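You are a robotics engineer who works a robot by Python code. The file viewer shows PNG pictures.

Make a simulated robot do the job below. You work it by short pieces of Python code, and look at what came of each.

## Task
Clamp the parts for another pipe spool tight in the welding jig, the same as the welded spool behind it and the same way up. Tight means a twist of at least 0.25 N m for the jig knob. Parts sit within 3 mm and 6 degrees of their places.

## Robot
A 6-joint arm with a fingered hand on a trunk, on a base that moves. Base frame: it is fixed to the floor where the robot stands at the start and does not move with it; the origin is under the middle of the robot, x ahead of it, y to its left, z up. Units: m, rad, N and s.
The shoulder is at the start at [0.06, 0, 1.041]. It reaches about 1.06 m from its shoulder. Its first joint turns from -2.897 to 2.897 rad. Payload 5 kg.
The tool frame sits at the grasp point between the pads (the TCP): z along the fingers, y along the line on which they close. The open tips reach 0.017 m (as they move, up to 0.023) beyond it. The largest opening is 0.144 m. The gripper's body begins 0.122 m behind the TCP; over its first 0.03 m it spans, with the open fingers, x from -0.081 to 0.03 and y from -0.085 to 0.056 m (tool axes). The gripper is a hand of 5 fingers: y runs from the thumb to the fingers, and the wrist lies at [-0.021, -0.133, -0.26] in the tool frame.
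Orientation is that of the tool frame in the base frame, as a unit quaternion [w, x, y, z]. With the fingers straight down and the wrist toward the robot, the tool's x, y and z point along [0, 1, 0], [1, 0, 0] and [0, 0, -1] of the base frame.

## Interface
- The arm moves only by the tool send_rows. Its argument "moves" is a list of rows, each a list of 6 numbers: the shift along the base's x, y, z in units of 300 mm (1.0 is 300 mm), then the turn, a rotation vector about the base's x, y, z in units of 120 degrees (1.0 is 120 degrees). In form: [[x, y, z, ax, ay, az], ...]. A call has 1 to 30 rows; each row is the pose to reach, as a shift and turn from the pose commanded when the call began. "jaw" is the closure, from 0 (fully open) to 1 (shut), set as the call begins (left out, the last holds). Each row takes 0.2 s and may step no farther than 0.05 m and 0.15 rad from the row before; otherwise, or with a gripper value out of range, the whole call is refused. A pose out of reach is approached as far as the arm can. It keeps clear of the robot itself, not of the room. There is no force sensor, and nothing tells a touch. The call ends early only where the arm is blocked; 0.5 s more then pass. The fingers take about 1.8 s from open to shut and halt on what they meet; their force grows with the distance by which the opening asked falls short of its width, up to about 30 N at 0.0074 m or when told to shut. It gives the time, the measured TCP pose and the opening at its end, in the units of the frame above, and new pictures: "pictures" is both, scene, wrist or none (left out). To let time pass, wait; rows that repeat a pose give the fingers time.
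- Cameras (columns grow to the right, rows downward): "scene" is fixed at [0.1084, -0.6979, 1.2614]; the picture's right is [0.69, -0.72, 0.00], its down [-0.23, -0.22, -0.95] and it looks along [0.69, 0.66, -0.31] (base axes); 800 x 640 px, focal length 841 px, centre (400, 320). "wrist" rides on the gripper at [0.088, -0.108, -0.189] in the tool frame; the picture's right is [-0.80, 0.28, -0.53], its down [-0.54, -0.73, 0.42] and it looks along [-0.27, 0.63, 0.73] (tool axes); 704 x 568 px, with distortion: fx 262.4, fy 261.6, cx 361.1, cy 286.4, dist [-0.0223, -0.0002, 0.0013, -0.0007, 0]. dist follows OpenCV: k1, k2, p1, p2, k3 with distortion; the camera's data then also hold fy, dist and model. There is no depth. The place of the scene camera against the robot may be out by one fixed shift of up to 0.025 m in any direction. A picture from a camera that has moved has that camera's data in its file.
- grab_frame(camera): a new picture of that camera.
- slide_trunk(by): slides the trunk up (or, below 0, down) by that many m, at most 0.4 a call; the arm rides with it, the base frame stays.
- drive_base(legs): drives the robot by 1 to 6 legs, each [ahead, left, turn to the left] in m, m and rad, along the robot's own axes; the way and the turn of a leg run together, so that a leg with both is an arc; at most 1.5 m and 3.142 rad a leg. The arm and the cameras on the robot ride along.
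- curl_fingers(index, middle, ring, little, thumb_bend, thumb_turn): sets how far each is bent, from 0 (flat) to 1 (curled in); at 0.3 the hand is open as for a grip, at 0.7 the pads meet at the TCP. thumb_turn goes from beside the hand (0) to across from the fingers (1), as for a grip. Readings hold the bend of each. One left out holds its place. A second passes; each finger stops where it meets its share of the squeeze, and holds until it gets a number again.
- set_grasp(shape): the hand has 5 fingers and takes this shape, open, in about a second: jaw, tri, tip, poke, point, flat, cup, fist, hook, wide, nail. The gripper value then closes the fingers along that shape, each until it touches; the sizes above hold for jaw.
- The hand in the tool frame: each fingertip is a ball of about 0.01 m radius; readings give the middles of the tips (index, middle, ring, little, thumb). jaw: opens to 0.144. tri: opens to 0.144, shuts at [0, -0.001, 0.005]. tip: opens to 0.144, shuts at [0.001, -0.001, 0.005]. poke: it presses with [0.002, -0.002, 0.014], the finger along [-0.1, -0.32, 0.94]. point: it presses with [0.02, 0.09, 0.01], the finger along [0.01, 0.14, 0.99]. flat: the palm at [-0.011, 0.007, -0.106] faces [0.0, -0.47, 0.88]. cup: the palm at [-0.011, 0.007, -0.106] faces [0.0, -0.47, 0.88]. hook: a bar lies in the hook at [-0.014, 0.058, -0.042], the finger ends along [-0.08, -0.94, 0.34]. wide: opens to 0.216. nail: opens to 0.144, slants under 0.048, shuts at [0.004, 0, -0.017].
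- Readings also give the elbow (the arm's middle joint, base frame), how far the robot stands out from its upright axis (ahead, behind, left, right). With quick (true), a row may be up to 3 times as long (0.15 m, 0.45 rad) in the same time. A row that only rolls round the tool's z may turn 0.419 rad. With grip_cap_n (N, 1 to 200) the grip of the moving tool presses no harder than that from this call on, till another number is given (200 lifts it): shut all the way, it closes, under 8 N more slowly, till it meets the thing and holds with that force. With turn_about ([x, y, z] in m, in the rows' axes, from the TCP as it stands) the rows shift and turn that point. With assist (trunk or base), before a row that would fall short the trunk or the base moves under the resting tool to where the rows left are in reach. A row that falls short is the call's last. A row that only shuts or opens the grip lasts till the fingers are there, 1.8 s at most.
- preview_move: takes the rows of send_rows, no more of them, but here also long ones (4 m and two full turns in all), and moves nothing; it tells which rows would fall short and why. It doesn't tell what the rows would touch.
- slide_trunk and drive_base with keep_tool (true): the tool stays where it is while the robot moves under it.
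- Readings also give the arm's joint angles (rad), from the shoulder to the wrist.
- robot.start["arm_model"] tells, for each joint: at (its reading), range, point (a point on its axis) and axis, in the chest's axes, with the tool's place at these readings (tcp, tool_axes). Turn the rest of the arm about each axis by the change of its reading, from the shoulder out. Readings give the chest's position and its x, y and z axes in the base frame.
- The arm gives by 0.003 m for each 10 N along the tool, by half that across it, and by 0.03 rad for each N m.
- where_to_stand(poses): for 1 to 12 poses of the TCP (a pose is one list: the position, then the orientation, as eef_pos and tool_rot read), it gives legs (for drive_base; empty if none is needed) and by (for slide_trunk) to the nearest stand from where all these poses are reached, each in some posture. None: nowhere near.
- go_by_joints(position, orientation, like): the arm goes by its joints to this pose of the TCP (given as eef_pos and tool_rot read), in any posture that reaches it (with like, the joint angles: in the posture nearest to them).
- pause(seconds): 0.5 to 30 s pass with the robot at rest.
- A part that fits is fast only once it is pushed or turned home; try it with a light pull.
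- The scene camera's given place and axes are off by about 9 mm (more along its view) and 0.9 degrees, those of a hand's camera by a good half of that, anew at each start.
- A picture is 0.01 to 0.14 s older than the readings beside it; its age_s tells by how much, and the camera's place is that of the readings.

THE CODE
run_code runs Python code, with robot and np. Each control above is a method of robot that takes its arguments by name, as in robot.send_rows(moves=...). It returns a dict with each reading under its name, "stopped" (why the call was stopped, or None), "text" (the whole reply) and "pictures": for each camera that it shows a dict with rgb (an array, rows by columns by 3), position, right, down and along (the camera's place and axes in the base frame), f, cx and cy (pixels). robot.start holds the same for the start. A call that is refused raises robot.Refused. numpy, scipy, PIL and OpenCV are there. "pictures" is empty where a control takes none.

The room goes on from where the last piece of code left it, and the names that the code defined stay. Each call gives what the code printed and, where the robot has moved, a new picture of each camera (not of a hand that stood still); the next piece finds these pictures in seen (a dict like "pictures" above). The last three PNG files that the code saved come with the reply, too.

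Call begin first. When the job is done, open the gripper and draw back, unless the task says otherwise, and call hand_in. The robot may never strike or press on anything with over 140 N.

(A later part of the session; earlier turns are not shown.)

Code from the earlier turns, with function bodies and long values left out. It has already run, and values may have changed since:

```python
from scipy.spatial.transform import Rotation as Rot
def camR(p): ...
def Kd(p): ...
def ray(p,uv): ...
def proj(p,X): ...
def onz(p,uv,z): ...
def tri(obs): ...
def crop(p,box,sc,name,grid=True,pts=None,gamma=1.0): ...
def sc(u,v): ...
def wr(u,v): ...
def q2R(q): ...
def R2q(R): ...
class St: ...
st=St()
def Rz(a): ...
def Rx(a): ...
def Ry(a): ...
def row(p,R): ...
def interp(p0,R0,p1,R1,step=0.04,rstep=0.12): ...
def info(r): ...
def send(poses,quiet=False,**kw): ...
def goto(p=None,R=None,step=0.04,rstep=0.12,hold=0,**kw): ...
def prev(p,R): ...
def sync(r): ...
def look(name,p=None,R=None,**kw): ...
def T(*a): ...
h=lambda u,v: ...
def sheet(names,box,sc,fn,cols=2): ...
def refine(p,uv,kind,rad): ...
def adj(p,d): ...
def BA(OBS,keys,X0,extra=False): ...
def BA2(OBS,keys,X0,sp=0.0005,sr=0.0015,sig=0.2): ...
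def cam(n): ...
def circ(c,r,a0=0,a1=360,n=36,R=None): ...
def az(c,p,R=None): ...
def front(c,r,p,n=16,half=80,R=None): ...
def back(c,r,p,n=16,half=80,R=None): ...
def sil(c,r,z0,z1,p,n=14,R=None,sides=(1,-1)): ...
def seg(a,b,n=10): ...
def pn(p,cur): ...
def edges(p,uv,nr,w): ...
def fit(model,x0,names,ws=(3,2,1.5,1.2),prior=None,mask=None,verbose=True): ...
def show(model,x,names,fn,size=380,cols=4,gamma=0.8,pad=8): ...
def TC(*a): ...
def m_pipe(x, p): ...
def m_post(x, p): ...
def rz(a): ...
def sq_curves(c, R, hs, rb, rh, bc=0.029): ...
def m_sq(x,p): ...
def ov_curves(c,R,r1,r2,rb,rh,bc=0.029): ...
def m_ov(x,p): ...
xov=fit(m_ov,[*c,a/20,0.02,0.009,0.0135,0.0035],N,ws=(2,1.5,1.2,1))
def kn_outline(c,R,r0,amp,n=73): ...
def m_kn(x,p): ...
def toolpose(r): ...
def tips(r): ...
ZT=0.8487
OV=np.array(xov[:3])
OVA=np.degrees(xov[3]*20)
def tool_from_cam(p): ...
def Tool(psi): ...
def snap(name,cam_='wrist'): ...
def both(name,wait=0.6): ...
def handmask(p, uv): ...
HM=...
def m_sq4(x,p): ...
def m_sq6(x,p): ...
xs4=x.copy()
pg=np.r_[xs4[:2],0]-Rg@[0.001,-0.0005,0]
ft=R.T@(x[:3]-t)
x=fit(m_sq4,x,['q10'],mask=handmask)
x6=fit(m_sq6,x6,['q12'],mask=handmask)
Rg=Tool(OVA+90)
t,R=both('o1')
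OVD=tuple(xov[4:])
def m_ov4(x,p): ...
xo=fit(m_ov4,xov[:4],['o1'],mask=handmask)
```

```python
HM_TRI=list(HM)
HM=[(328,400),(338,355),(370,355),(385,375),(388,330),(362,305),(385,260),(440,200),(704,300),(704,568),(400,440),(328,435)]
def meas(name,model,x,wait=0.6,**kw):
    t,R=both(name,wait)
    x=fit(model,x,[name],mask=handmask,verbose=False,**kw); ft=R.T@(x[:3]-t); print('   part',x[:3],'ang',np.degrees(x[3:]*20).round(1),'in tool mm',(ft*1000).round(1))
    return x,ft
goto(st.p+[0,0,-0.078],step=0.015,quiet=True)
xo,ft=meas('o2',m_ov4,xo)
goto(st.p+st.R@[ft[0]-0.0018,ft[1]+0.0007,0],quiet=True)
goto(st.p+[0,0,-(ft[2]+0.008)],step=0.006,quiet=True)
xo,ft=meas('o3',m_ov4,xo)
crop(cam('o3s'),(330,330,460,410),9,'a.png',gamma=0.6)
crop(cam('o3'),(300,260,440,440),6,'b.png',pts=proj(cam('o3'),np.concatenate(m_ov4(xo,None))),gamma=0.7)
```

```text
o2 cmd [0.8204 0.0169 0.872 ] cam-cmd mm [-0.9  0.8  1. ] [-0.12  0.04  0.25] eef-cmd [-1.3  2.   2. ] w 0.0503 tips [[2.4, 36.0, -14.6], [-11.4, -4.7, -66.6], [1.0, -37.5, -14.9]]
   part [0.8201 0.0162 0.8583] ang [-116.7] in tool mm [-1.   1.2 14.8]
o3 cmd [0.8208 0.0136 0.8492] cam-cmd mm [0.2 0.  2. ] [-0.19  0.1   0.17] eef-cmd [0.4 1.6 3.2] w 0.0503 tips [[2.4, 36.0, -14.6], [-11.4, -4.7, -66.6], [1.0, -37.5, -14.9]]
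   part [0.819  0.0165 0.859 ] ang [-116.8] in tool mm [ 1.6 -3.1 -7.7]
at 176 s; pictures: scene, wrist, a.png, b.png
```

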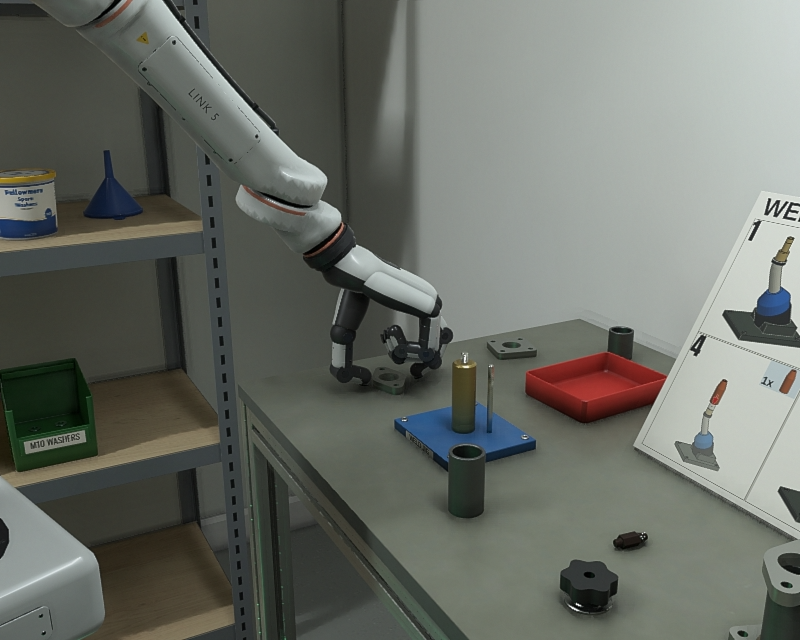

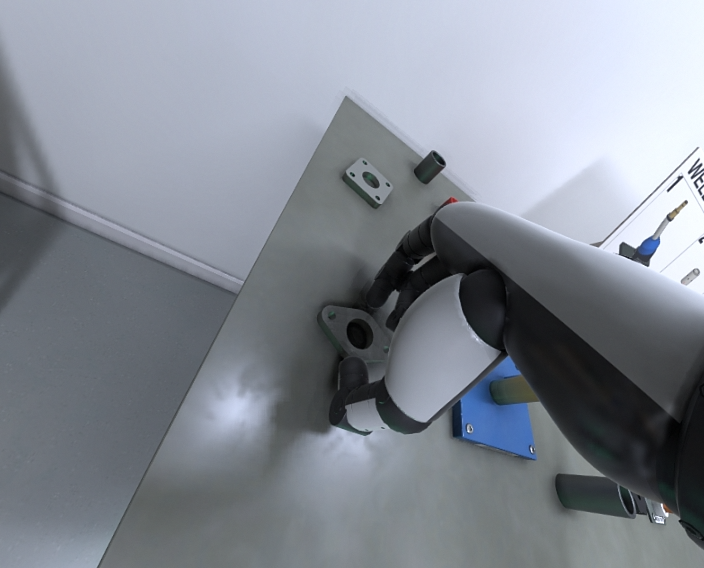

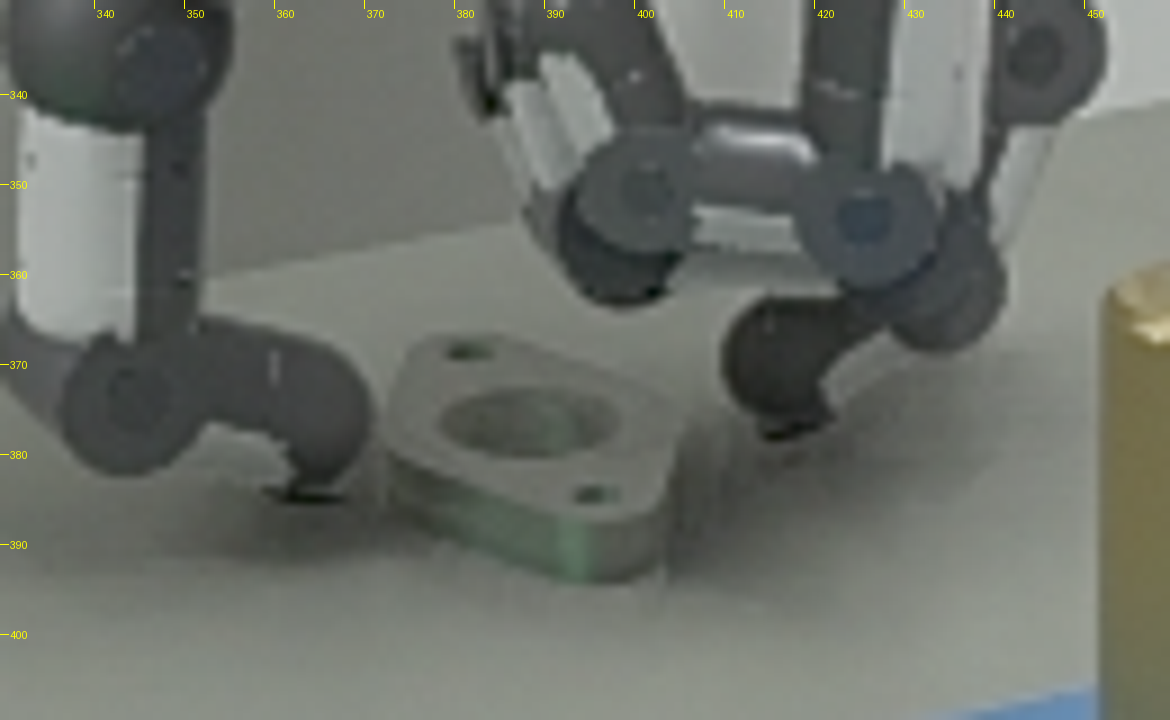

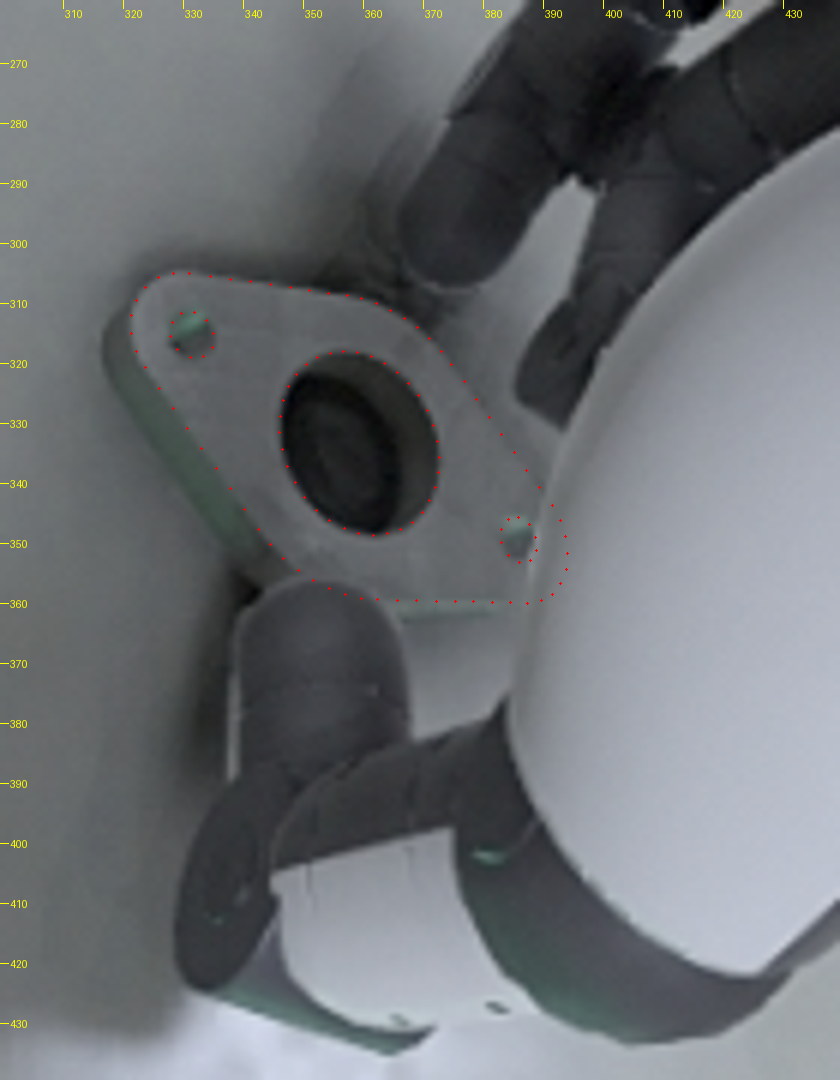

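```python
goto(st.p+st.R@[0,-0.0015,0]+[0,0,-0.006],step=0.003,quiet=True)
xo,ft=meas('o4',m_ov4,xo)
r=goto(jaw=1.0,grip_cap_n=10,hold=6)
xo,ft=meas('o5',m_ov4,xo)
goto(st.p+[0,0,0.012],step=0.004,quiet=True)
def m_ov6(x,p): return ov_curves(np.array(x[:3]),Rot.from_rotvec([x[4]*20,x[5]*20,0]).as_matrix()@rz(x[3]*20),*OVD)
t,R=both('o6')
sheet(['o4s','o5s','o6s'],(330,340,440,400),6.4,'a.png')
sheet(['o5','o6'],(300,280,420,400),5.5,'b.png')
```

```text
o4 cmd [0.8195 0.0142 0.8432] cam-cmd mm [2.7 0.3 4.9] [-0.27 -0.39  0.11] eef-cmd [2.1 0.9 5.2] w 0.0509 tips [[1.4, 34.8, -13.9], [-11.4, -4.7, -66.6], [1.0, -37.5, -14.9]]
   part [0.8201 0.0168 0.8593] ang [-116.7] in tool mm [  1.1  -2.8 -11.2]
t=179.6 pos [0.8197 0.0159 0.845 ] err mm [0.2 1.7 1.8] rot err deg [-0.26 -0.02  0.2 ] w 0.0395 stop None
o5 cmd [0.8195 0.0142 0.8432] cam-cmd mm [0.7 0.8 1.3] [-0.19 -0.07  0.25] eef-cmd [0.2 1.7 1.8] w 0.0395 tips [[1.9, 29.6, -16.8], [-12.1, -4.2, -80.2], [2.2, -30.6, -17.3]]
   part [0.8213 0.0165 0.8584] ang [-117.4] in tool mm [  1.8   0.4 -13.9]
o6 cmd [0.8195 0.0142 0.8552] cam-cmd mm [0.6 2.1 2. ] [-0.19  0.07  0.09] eef-cmd [1.2 1.7 2.2] w 0.0385 tips [[2.2, 31.0, -16.3], [-12.1, -3.0, -83.1], [2.0, -29.6, -18.2]]
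at 182 s; pictures: scene, wrist, a.png, b.png
```

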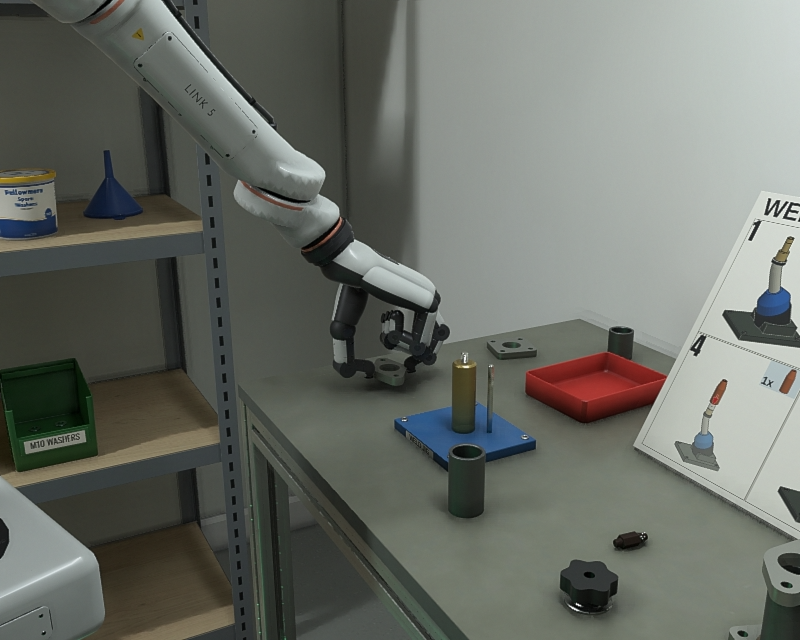

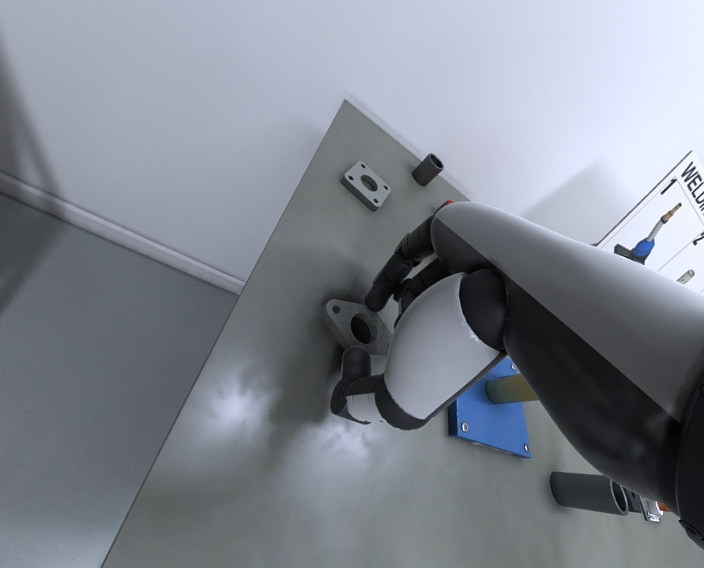

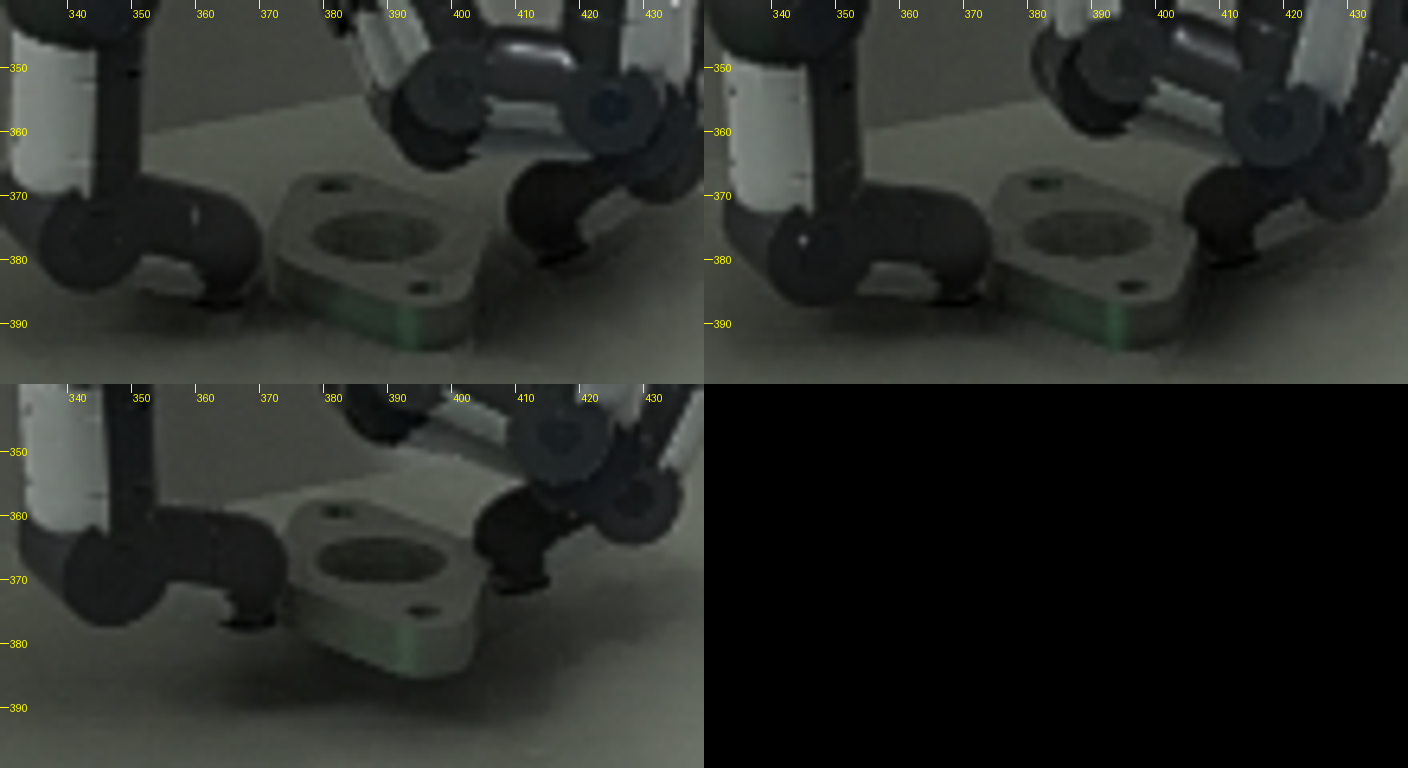

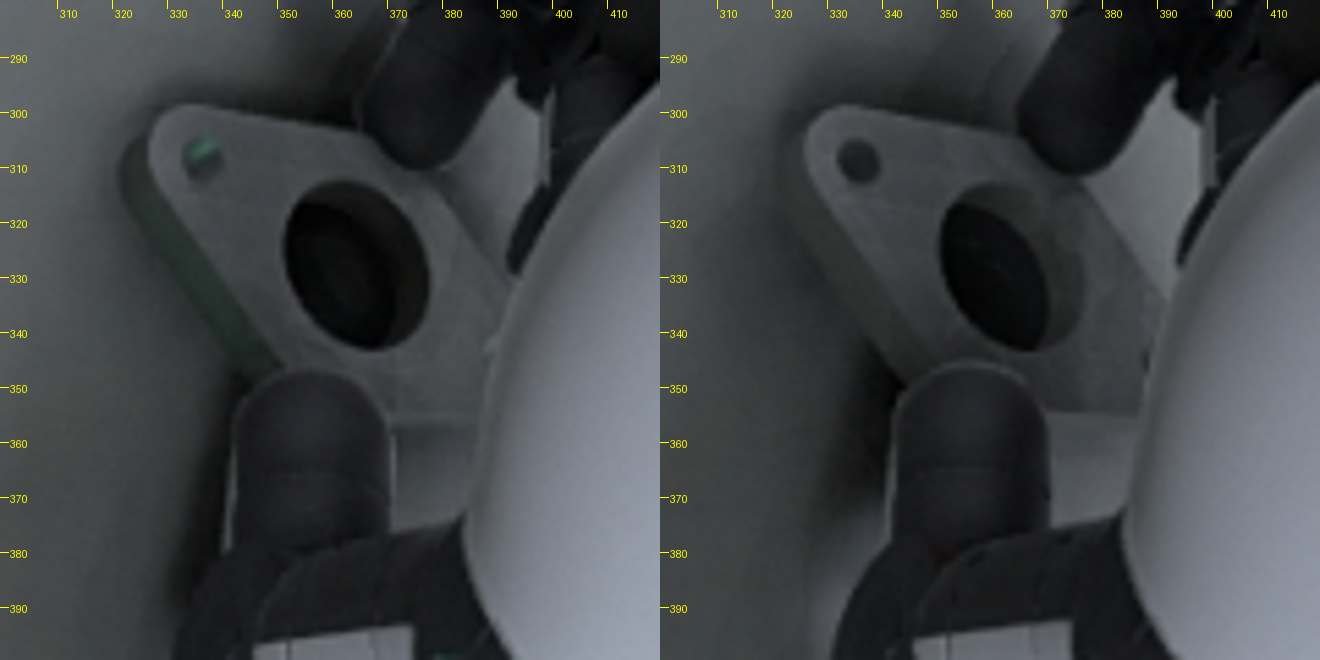

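```python
HM_NAIL=[(328,400),(338,345),(372,345),(385,375),(388,330),(378,314),(362,305),(385,260),(440,200),(704,300),(704,568),(400,440),(328,435)]
HM=HM_NAIL
xo6=np.r_[xo+[0,0,0.012,0],0,0]
xo6,ft=meas('o7',m_ov6,xo6)
xo6,ft=meas('o8',m_ov6,xo6,wait=10)
D1=np.array([-0.3108,-0.9505,0]);D2=np.array([0.9505,-0.3108,0])
goto(st.p+D1*0.045,step=0.008,quiet=True)
xo6[:3]+=D1*0.045
xo6,ft=meas('o9',m_ov6,xo6)
show(m_ov6,xo6,['o9','o9s'],'a.png',size=600)
```

```text
o7 cmd [0.8195 0.0142 0.8552] cam-cmd mm [0.5 2.1 2. ] [-0.19  0.07  0.1 ] eef-cmd [1.2 1.7 2.1] w 0.0385 tips [[2.2, 31.0, -16.3], [-12.1, -3.0, -83.1], [2.0, -29.6, -18.2]]
   part [0.8209 0.0184 0.871 ] ang [-118.1    0.6    1.6] in tool mm [  2.3  -0.1 -13.7]
o8 cmd [0.8195 0.0142 0.8552] cam-cmd mm [0.5 2.1 2. ] [-0.19  0.07  0.1 ] eef-cmd [1.2 1.7 2.1] w 0.0385 tips [[2.2, 31.0, -16.3], [-12.1, -3.0, -83.1], [2.0, -29.6, -18.2]]
   part [0.8209 0.0185 0.871 ] ang [-118.1    0.7    1.7] in tool mm [  2.3  -0.2 -13.7]
o9 cmd [ 0.8055 -0.0285  0.8552] cam-cmd mm [0.2 0.5 3. ] [-0.18  0.11  0.15] eef-cmd [2.4 2.8 1.8] w 0.0385 tips [[2.2, 31.0, -16.3], [-12.1, -3.0, -83.1], [2.0, -29.6, -18.2]]
   part [ 0.8067 -0.0259  0.8719] ang [-118.1    0.6    2. ] in tool mm [  2.3  -0.1 -13.7]
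at 195 s; pictures: scene, wrist, a.png
```

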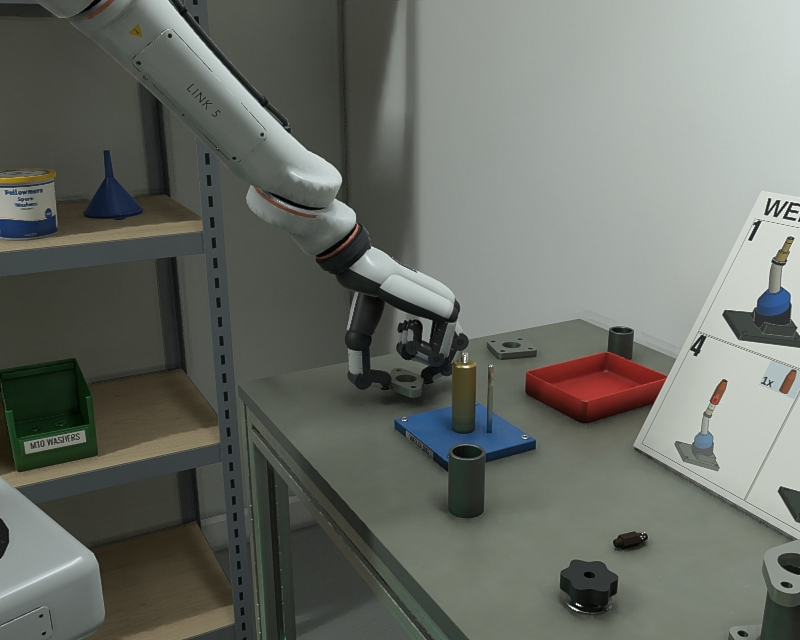

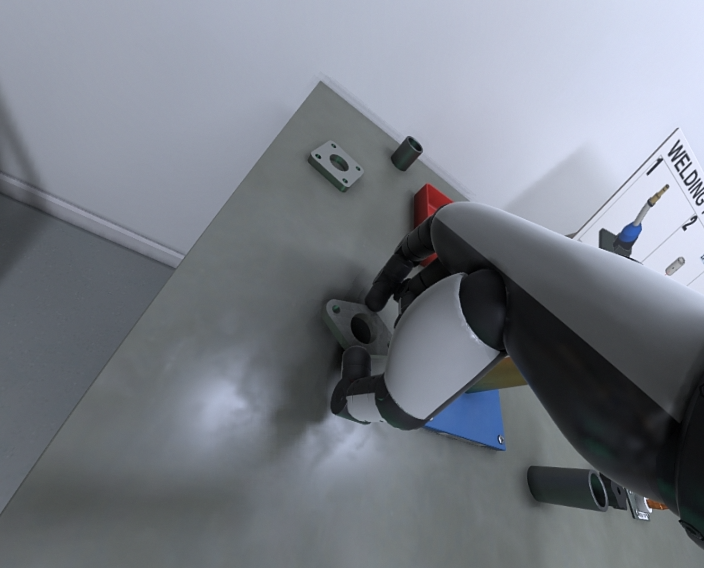

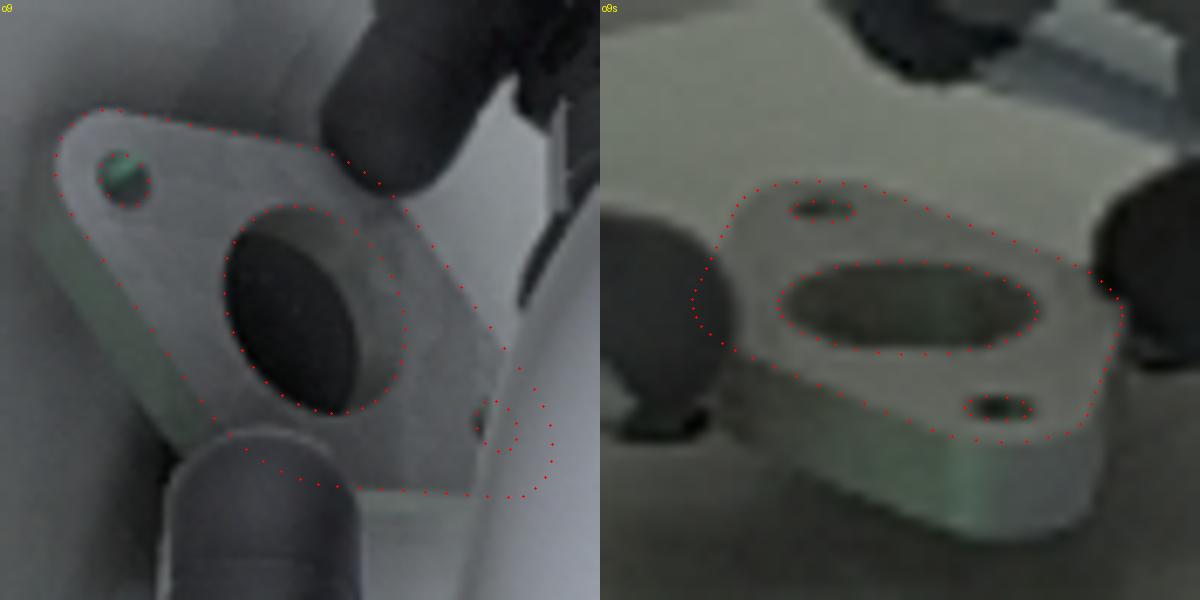

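```python
goto(np.r_[st.p[:2],0.8425],step=0.003,quiet=True)
xo6[2]-=0.013
xo6,ft=meas('o10',m_ov6,xo6)
goto(jaw=0.645,hold=8,quiet=True,grip_cap_n=200)
goto(st.p+[0,0,0.03],step=0.006,quiet=True)
goto(st.p+[0,0,0.09],step=0.02,quiet=True)
robot.set_grasp(shape='tri'); HM=HM_TRI
goto(jaw=0.5,hold=3,quiet=True)
xo,ft=meas('o11',m_ov4,np.r_[xo6[:2],0.8585,xo6[3]])
xo=fit(m_ov4,xo,['o11s'],prior=[0.002,0.002,0.0002,0.01]); print(xo)
xs4=np.array([1.0236,-0.0241,0.8586,np.radians(-78.1)/20])
xs4=fit(m_sq4,xs4,['o11','o11s'],mask=handmask)
look('c0',[0.70,0.14,0.93],Tool(-20)); snap('c0s','scene'); print(st.last['joint angles'])
crop(cam('c0s'),(200,340,400,460),6,'a.png',gamma=0.7)
prev([0.698,0.145,0.86],Tool(36)); prev([0.698,0.145,0.86],Tool(-54))
```

```text
o10 cmd [ 0.8055 -0.0285  0.8425] cam-cmd mm [ 0.9 -0.2  1.9] [-0.19  0.18  0.28] eef-cmd [1.2 0.5 2.6] w 0.0387 tips [[3.2, 29.0, -17.3], [-12.1, -3.0, -83.1], [2.0, -29.6, -18.2]]
   part [ 0.807  -0.0263  0.8586] ang [-117.     0.2   -0.1] in tool mm [  2.4  -0.6 -14.2]
o11 cmd [ 0.8055 -0.0285  0.9625] cam-cmd mm [-1.5 -0.5  1.4] [-0.16  0.08  0.15] eef-cmd [-0.4  0.4  1.1] w 0.0718 tips [[11.1, 46.7, 5.8], [-11.6, 45.7, 5.3], [0.6, -46.6, 3.1]]
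   part [ 0.8056 -0.0265  0.8591] ang [-117.5] in tool mm [  3.3   0.2 104.8]
fit [ 0.8062 -0.0276  0.859  -0.1026] med|r| 0.08 n 113
[ 0.8062 -0.0276  0.859  -0.1026]
fit [ 1.0237 -0.0241  0.8591 -0.068 ] med|r| 0.14 n 247
t=209.1 pos [0.7024 0.1426 0.9313] err mm [2.4 2.6 1.3] rot err deg [-0.13  0.19  0.21] w 0.0721 stop None
[-0.431, -0.126, 0.0, 2.313, -0.991, 0.726, 1.176]
every row is in reach
fingertips at the last pose, as now bent (base frame): [[0.729, 0.184, 0.856], [0.743, 0.164, 0.857], [0.712, 0.113, 0.941], [0.72, 0.099, 0.95], [0.661, 0.119, 0.858]]
every row is in reach
fingertips at the last pose, as now bent (base frame): [[0.736, 0.117, 0.856], [0.716, 0.103, 0.857], [0.665, 0.134, 0.941], [0.652, 0.126, 0.95], [0.671, 0.185, 0.858]]
at 209 s; pictures: scene, wrist, a.png
```

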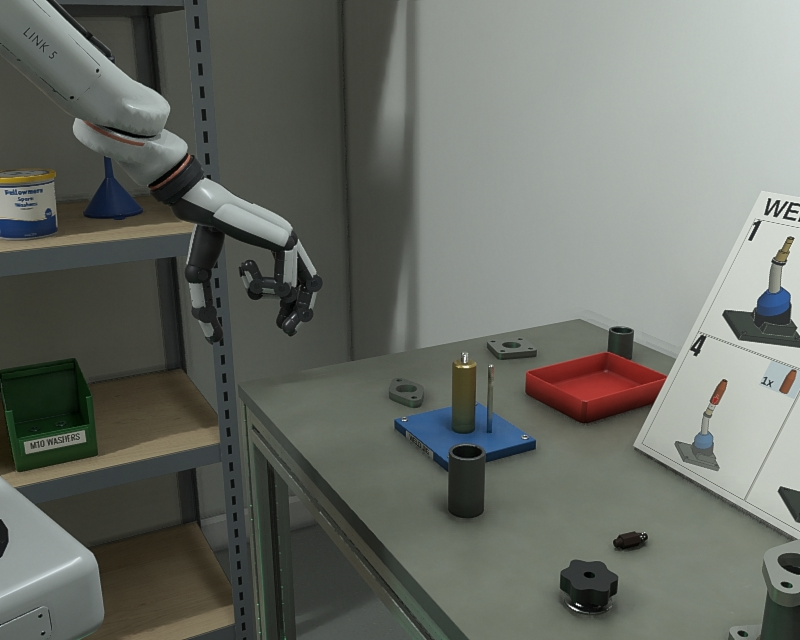

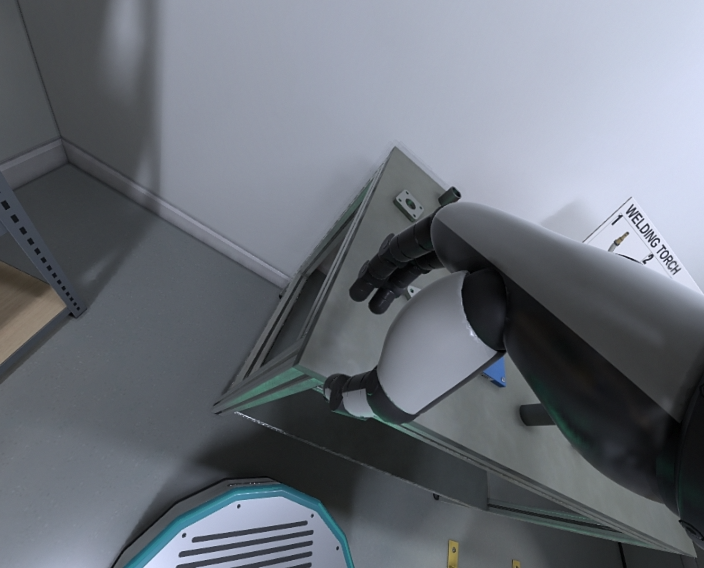

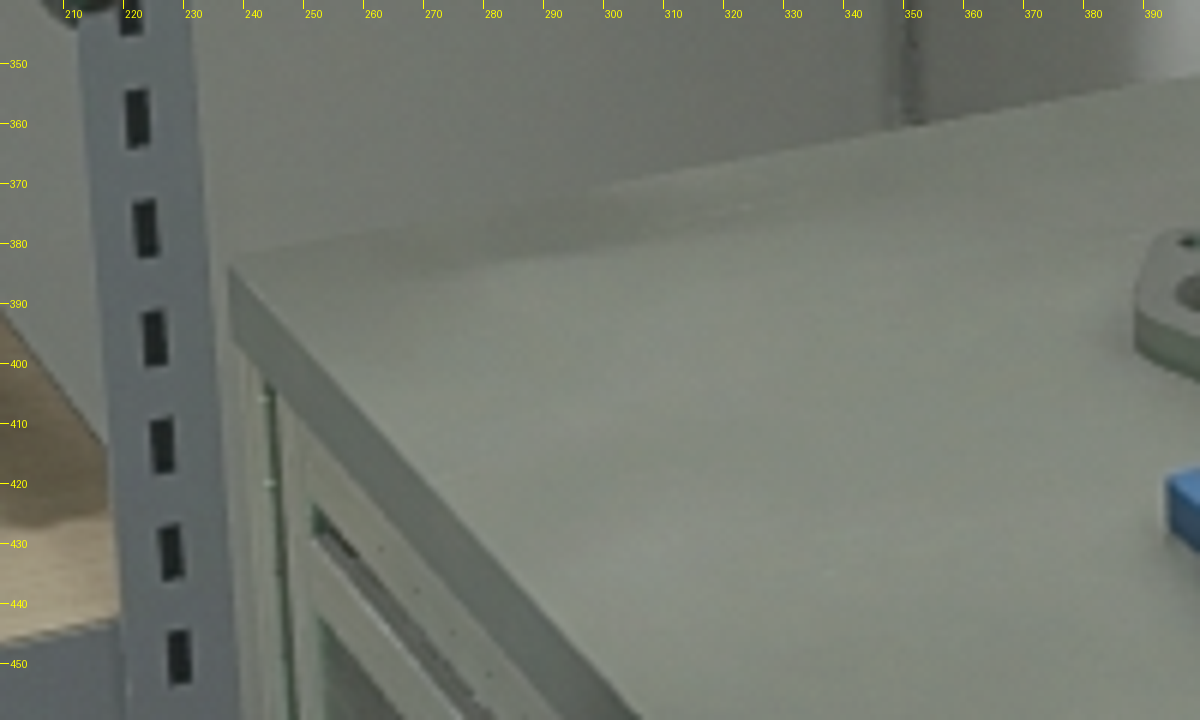

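```python
def m_corner(x,p):
    K=np.array([x[0],x[1],ZT]);R=rz(x[2]*20)
    return [seg(K+R@[0.004,0,0],K+R@[0.3,0,0],40),seg(K+R@[0,-0.004,0],K+R@[0,-0.3,0],40)]
xc=fit(m_corner,[0.689,0.163,np.radians(-18.1)/20],['S0','v6','v5','v7','v10']); print(np.degrees(xc[2]*20))
xc2=fit(m_corner,xc,['c0'],mask=handmask)
K=np.array([xc[0],xc[1],0]); TA=np.degrees(xc[2]*20); D2=Rz(TA)@[1,0,0]; D1=Rz(TA)@[0,-1,0]
def tab(p): d=np.r_[p[:2],0]-K; return np.array([d@D2,d@D1])*1000
def wor(X,Y): return K+D2*X/1000+D1*Y/1000
print('sq',tab(xs4),'ov',tab(xo))
show(m_corner,xc2,['c0','c0s'],'a.png',size=600)
psi=np.degrees(xs4[3]*20)+45
pg=np.r_[xs4[:2],0]
goto([0.80,0.08,0.99],quiet=True)
goto(pg+[0,0,0.95],Tool(psi),quiet=True)
goto(pg+[0,0,0.878],step=0.015,quiet=True)
xs4,ft=meas('p0',m_sq4,xs4)
goto(st.p+st.R@[ft[0],ft[1]+0.0005,ft[2]-0.009],step=0.004,quiet=True)
goto(jaw=0.6,hold=4,quiet=True)
xs4,ft=meas('p1',m_sq4,xs4); print(tab(xs4))
```

```text
fit [ 0.6888  0.1636 -0.0157] med|r| 0.24 n 345
-17.968580027391855
fit [ 0.689   0.1627 -0.0158] med|r| 0.06 n 44
sq [376.535   75.2532] ov [170.7239 145.6852]
p0 cmd [ 1.0237 -0.0241  0.878 ] cam-cmd mm [ 1.9  2.5 -0.8] [-0.12  0.38  0.25] eef-cmd [2.3 2.8 0.2] w 0.0722 tips [[11.1, 46.7, 5.8], [-11.6, 45.7, 5.3], [0.6, -46.6, 3.1]]
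   part [ 1.0237 -0.023   0.8577] ang [-78.1] in tool mm [-2.1 -0.7 19.6]
p1 cmd [ 1.0224 -0.0257  0.8674] cam-cmd mm [1.8 0.5 1.8] [-0.15  0.27  0.26] eef-cmd [2.8 0.1 1.5] w 0.0572 tips [[11.0, 39.2, 6.3], [-11.7, 38.8, 5.9], [0.4, -41.2, 5.7]]
   part [ 1.0246 -0.0239  0.8594] ang [-77.7] in tool mm [ 1.3 -0.3  9.8]
[377.3164  74.8075]
at 218 s; pictures: scene, wrist, a.png
```

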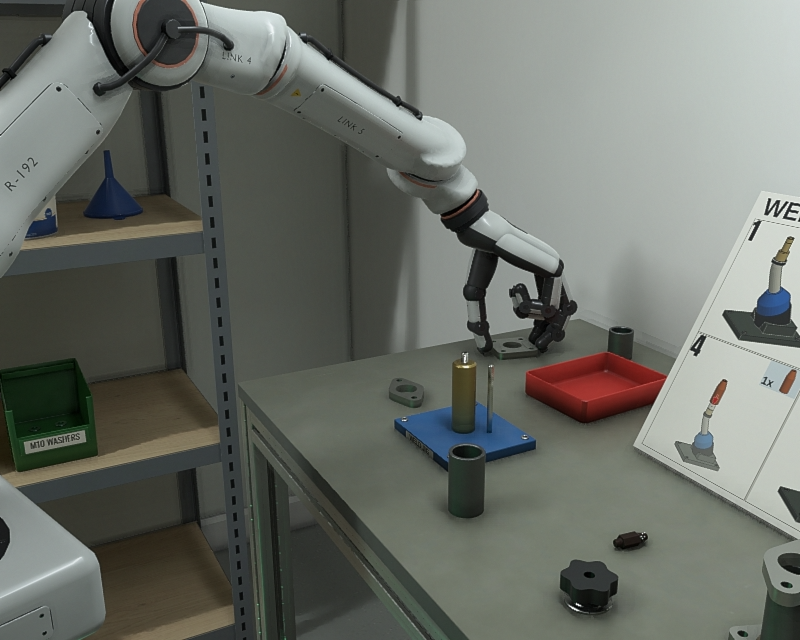

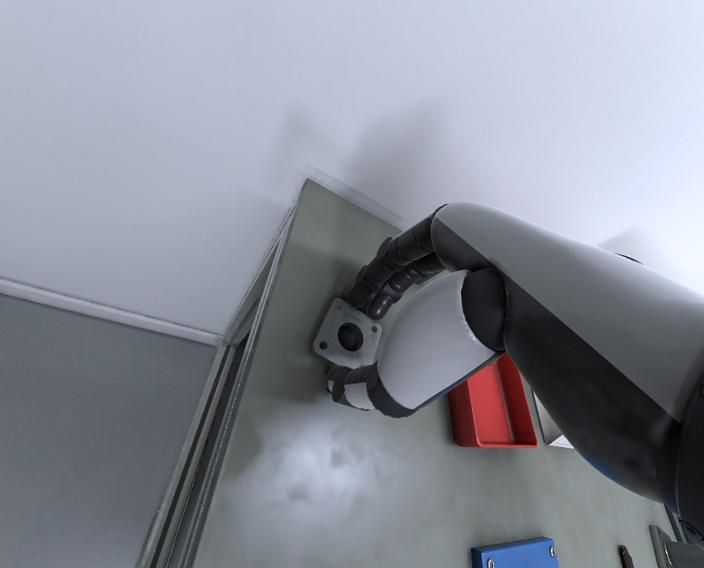

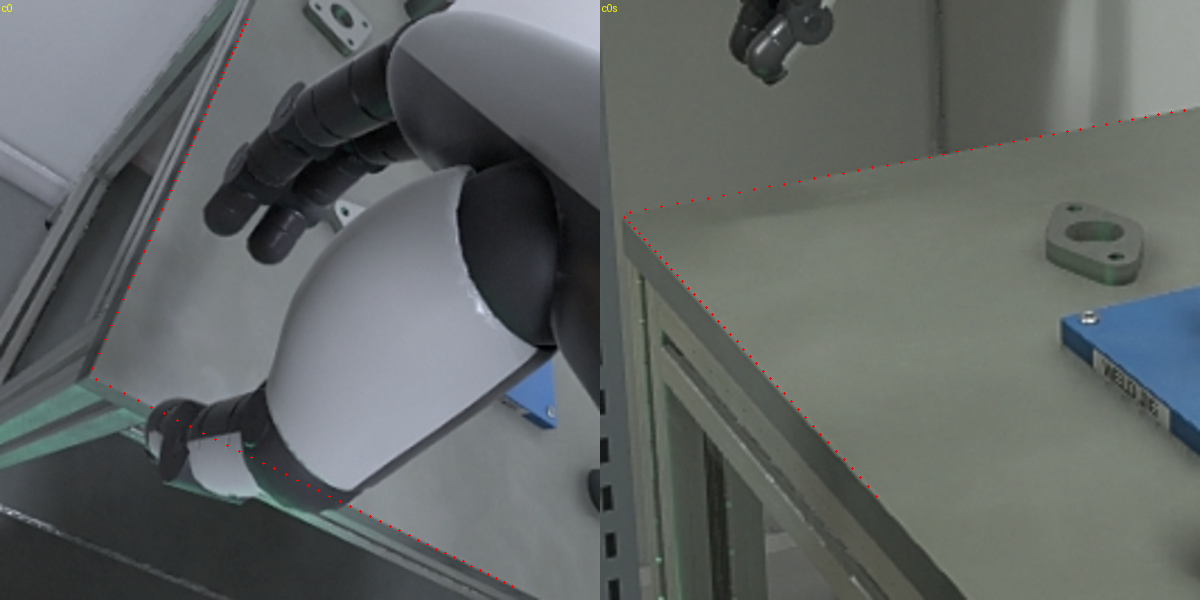

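```python
def yaw(R=None):
    R=st.R if R is None else R
    return np.degrees(np.arctan2(R[1,1],R[0,1]))
cnt=[0]
def push(L,dpsi=0,dz=0,dx=0,step=0.005):
    global xs4,ft
    n=int(np.ceil(L/step)); p=st.p.copy(); ps=[]; y0=yaw()
    for i in range(1,n+1):
        Rm=Tool(y0+dpsi*(i-.5)/n); p=p+Rm@[dx/n,-L/n,0]+[0,0,dz/n]; ps.append((p.copy(),Tool(y0+dpsi*i/n)))
    send(ps,quiet=True)
    cnt[0]+=1; name='pp%d'%cnt[0]
    t,R=both(name)
    x0=np.r_[(t+R@ft)[:2],0.8587,xs4[3]+np.radians(dpsi)/20]
    xs4=fit(m_sq4,x0,[name],mask=handmask,verbose=False,ws=(4,3,2,1.5,1)); ft=R.T@(xs4[:3]-t)
    print('   flange tab',tab(xs4).round(1),'z',xs4[2].round(4),'normal',(np.degrees(xs4[3]*20)+45).round(1),'yaw',yaw().round(1),'in tool',(ft*1000).round(1))
    return name
n1=push(0.03,0,-0.001)
n2=push(0.04,0)
show(m_sq4,xs4,[n2,n2+'s'],'a.png',size=600,pad=20)
```

```text
pp1 cmd [ 0.9972 -0.0094  0.8664] cam-cmd mm [0.8 1.6 1.1] [-0.21  0.35  0.27] eef-cmd [2.1 2.6 2.1] w 0.0572 tips [[11.0, 39.2, 6.3], [-12.3, 39.2, 5.5], [0.1, -39.5, 3.9]]
   flange tab [347.4  66.6] z 0.8583 normal -33.1 yaw -33.0 in tool [1.2 0.1 9.2]
pp2 cmd [0.9637 0.0123 0.8664] cam-cmd mm [ 2.3  0.5 -0.3] [-0.15  0.45  0.4 ] eef-cmd [2.7 1.2 0.9] w 0.0579 tips [[12.1, 38.7, 4.9], [-11.8, 38.2, 4.5], [0.1, -39.5, 3.9]]
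   flange tab [310.   56.5] z 0.8578 normal -32.9 yaw -33.0 in tool [ 1.3 -0.5  8.3]
at 223 s; pictures: scene, wrist, a.png
```

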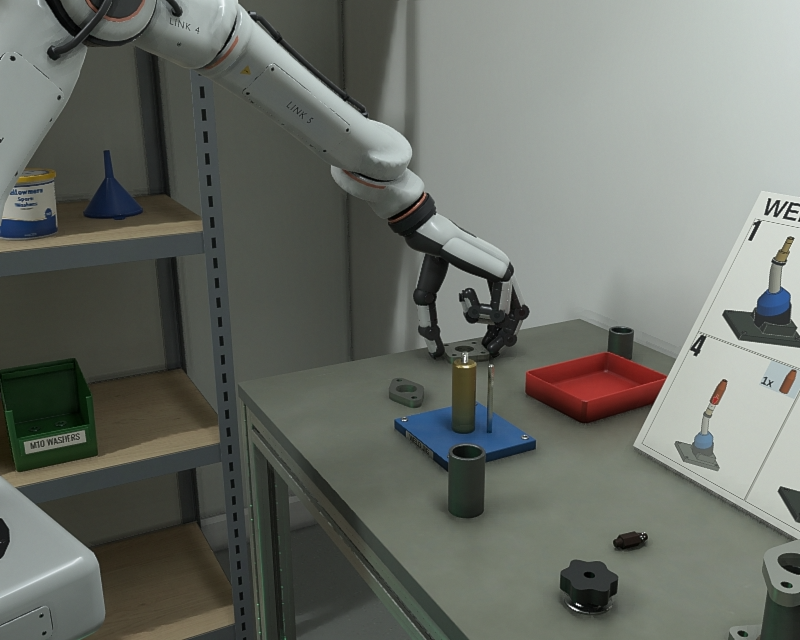

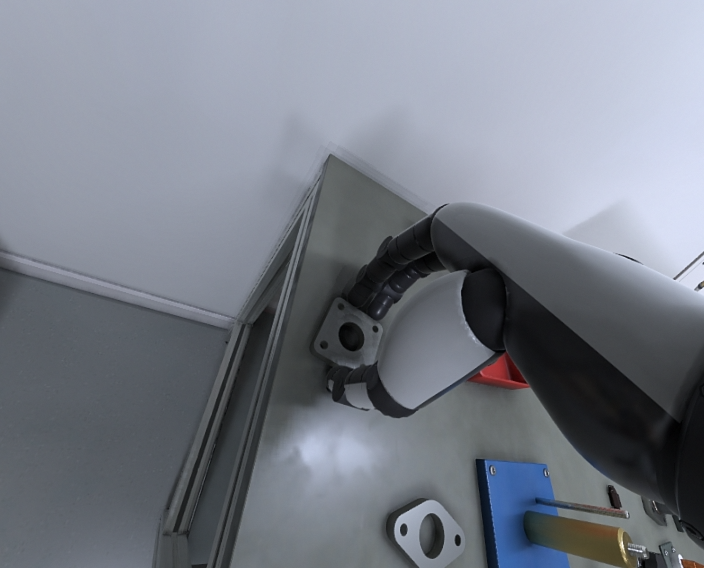

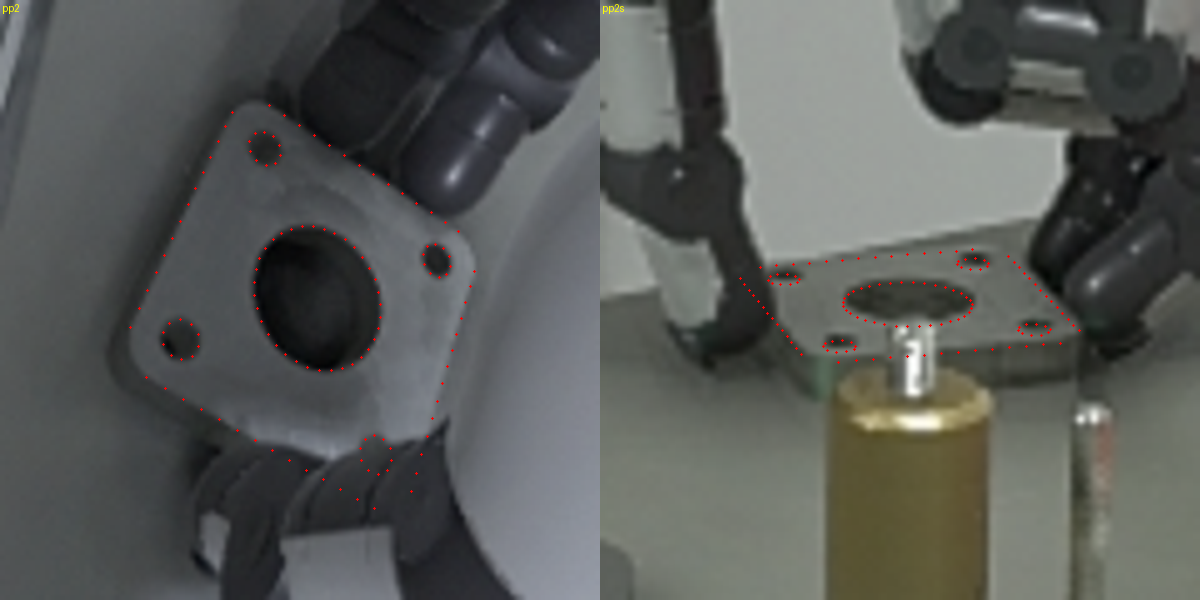

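```python
n=push(0.036,15)
n=push(0.06,0)
n=push(0.06,0)
n=push(0.05,0)
print(st.last['joint angles'])
show(m_sq4,xs4,[n,n+'s'],'a.png',size=600,pad=20)
```

```text
pp3 cmd [0.9313 0.0278 0.8664] cam-cmd mm [2.7 0.3 2.7] [-0.02  0.36  0.16] eef-cmd [ 1.6 -0.3  2.6] w 0.057 tips [[11.7, 38.6, 5.1], [-11.8, 39.4, 5.5], [0.8, -40.0, 4.7]]
   flange tab [275.   52.3] z 0.8587 normal -17.7 yaw -18.0 in tool [ 1.  -0.  10.3]
pp4 cmd [0.8742 0.0463 0.8664] cam-cmd mm [1.4 0.7 2.6] [-0.22  0.19  0.15] eef-cmd [1.9 1.4 3.7] w 0.0566 tips [[12.7, 39.6, 4.9], [-11.8, 39.4, 5.5], [0.8, -40.0, 4.7]]
   flange tab [214.2  52.2] z 0.859 normal -16.9 yaw -18.0 in tool [ 1.1  0.5 10. ]
pp5 cmd [0.8171 0.0648 0.8664] cam-cmd mm [0.2 3.1 1.2] [-0.07  0.17  0.2 ] eef-cmd [1.2 2.7 1.1] w 0.0557 tips [[11.3, 39.1, 5.5], [-11.8, 39.4, 5.5], [0.8, -40.0, 4.7]]
   flange tab [151.8  50.8] z 0.8583 normal -17.0 yaw -18.0 in tool [0.6 0.  9.3]
pp6 cmd [0.7696 0.0802 0.8664] cam-cmd mm [1.  1.4 1.3] [-0.21  0.22  0.16] eef-cmd [-0.1  2.4  2.8] w 0.0556 tips [[11.7, 38.7, 5.8], [-11.8, 39.4, 5.5], [0.8, -40.0, 4.7]]
   flange tab [103.  52.] z 0.8583 normal -17.2 yaw -18.0 in tool [ 0.9 -0.1  9.5]
[-0.211, 0.105, 0.0, 2.241, -1.075, 0.435, 1.251]
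at 236 s; pictures: scene, wrist, a.png
```

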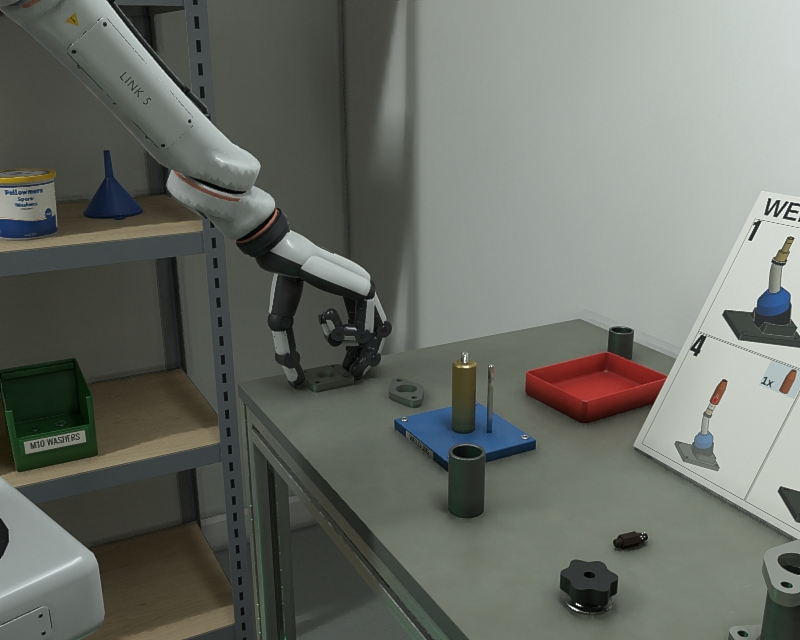

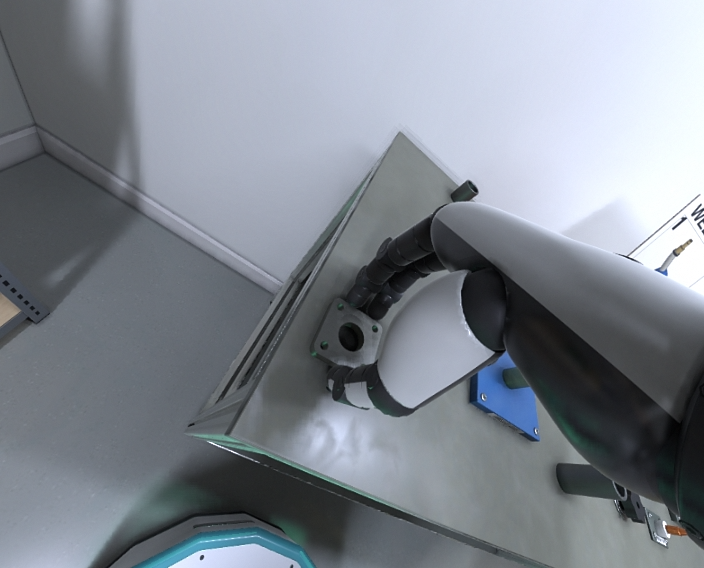

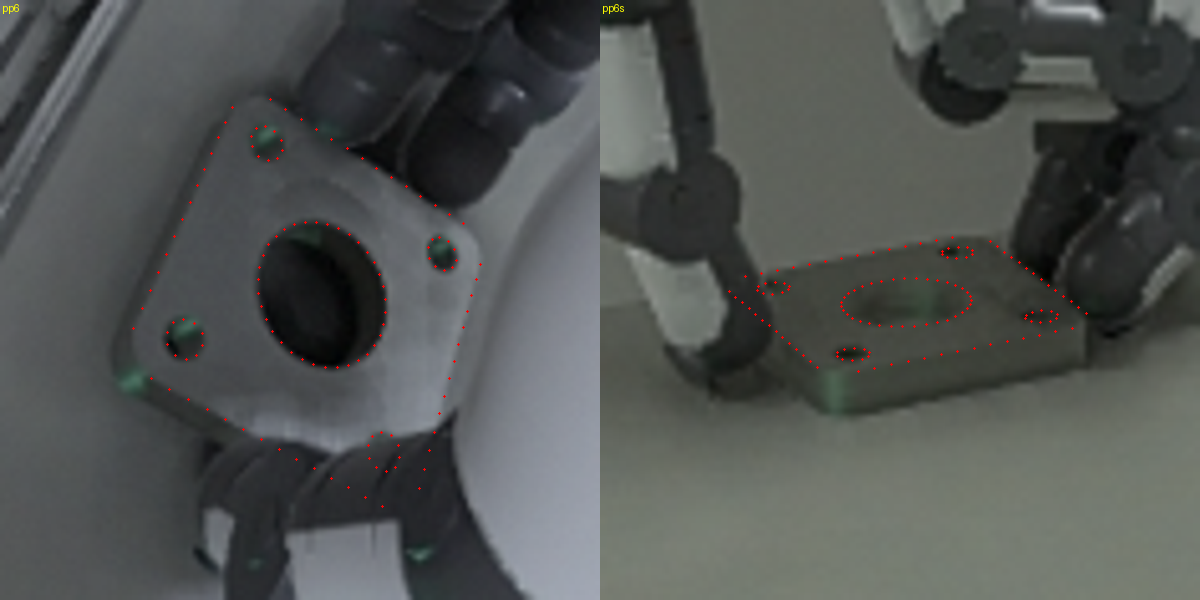

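```python
n=push(0.003,0,-0.0005)
n=push(0.063,-36.5)
print(st.last['joint angles'])
def m_c2(x,p):
    K_=np.array([x[0],x[1],ZT]);R=rz(np.radians(TA))
    return [seg(K_+R@[0.09,0,0],K_+R@[0.3,0,0],30),seg(K_+R@[0,-0.08,0],K_+R@[0,-0.3,0],30)]
def both_m(x,p): return m_sq4(x,p)+[seg(K+[0,0,ZT],K+D2*0.08+[0,0,ZT],20),seg(K+[0,0,ZT],K+D1*0.08+[0,0,ZT],20)]
xx=fit(m_sq4,xs4,[n+'s'],prior=[.003,.003,.0002,.01]); print('scene says',tab(xx))
show(both_m,xs4,[n,n+'s'],'a.png',size=700,pad=10)
```

```text
pp7 cmd [0.7667 0.0811 0.8659] cam-cmd mm [2.9 0.5 1.5] [-0.13  0.2   0.15] eef-cmd [1.9 1.2 2.7] w 0.0582 tips [[11.4, 38.9, 5.6], [-11.8, 39.4, 5.5], [-0.3, -40.9, 3.9]]
   flange tab [102.5  51.5] z 0.8583 normal -18.0 yaw -18.0 in tool [1.6 0.3 9.1]
pp8 cmd [0.7167 0.1177 0.8659] cam-cmd mm [-0.2  0.9  1.7] [ 0.03 -0.03  0.08] eef-cmd [0.6 2.2 1.7] w 0.0583 tips [[13.3, 38.7, 5.1], [-11.7, 38.0, 4.1], [0.1, -39.6, 3.7]]
   flange tab [40.8 32.9] z 0.8584 normal -54.0 yaw -54.5 in tool [ 1.4 -0.4  9.2]
[-0.482, 0.162, 0.0, 2.173, -1.141, 1.065, 1.724]
fit [ 0.7182  0.1185  0.8584 -0.087 ] med|r| 0.12 n 119
scene says [41.9324 33.792 ]
at 241 s; pictures: scene, wrist, a.png
```

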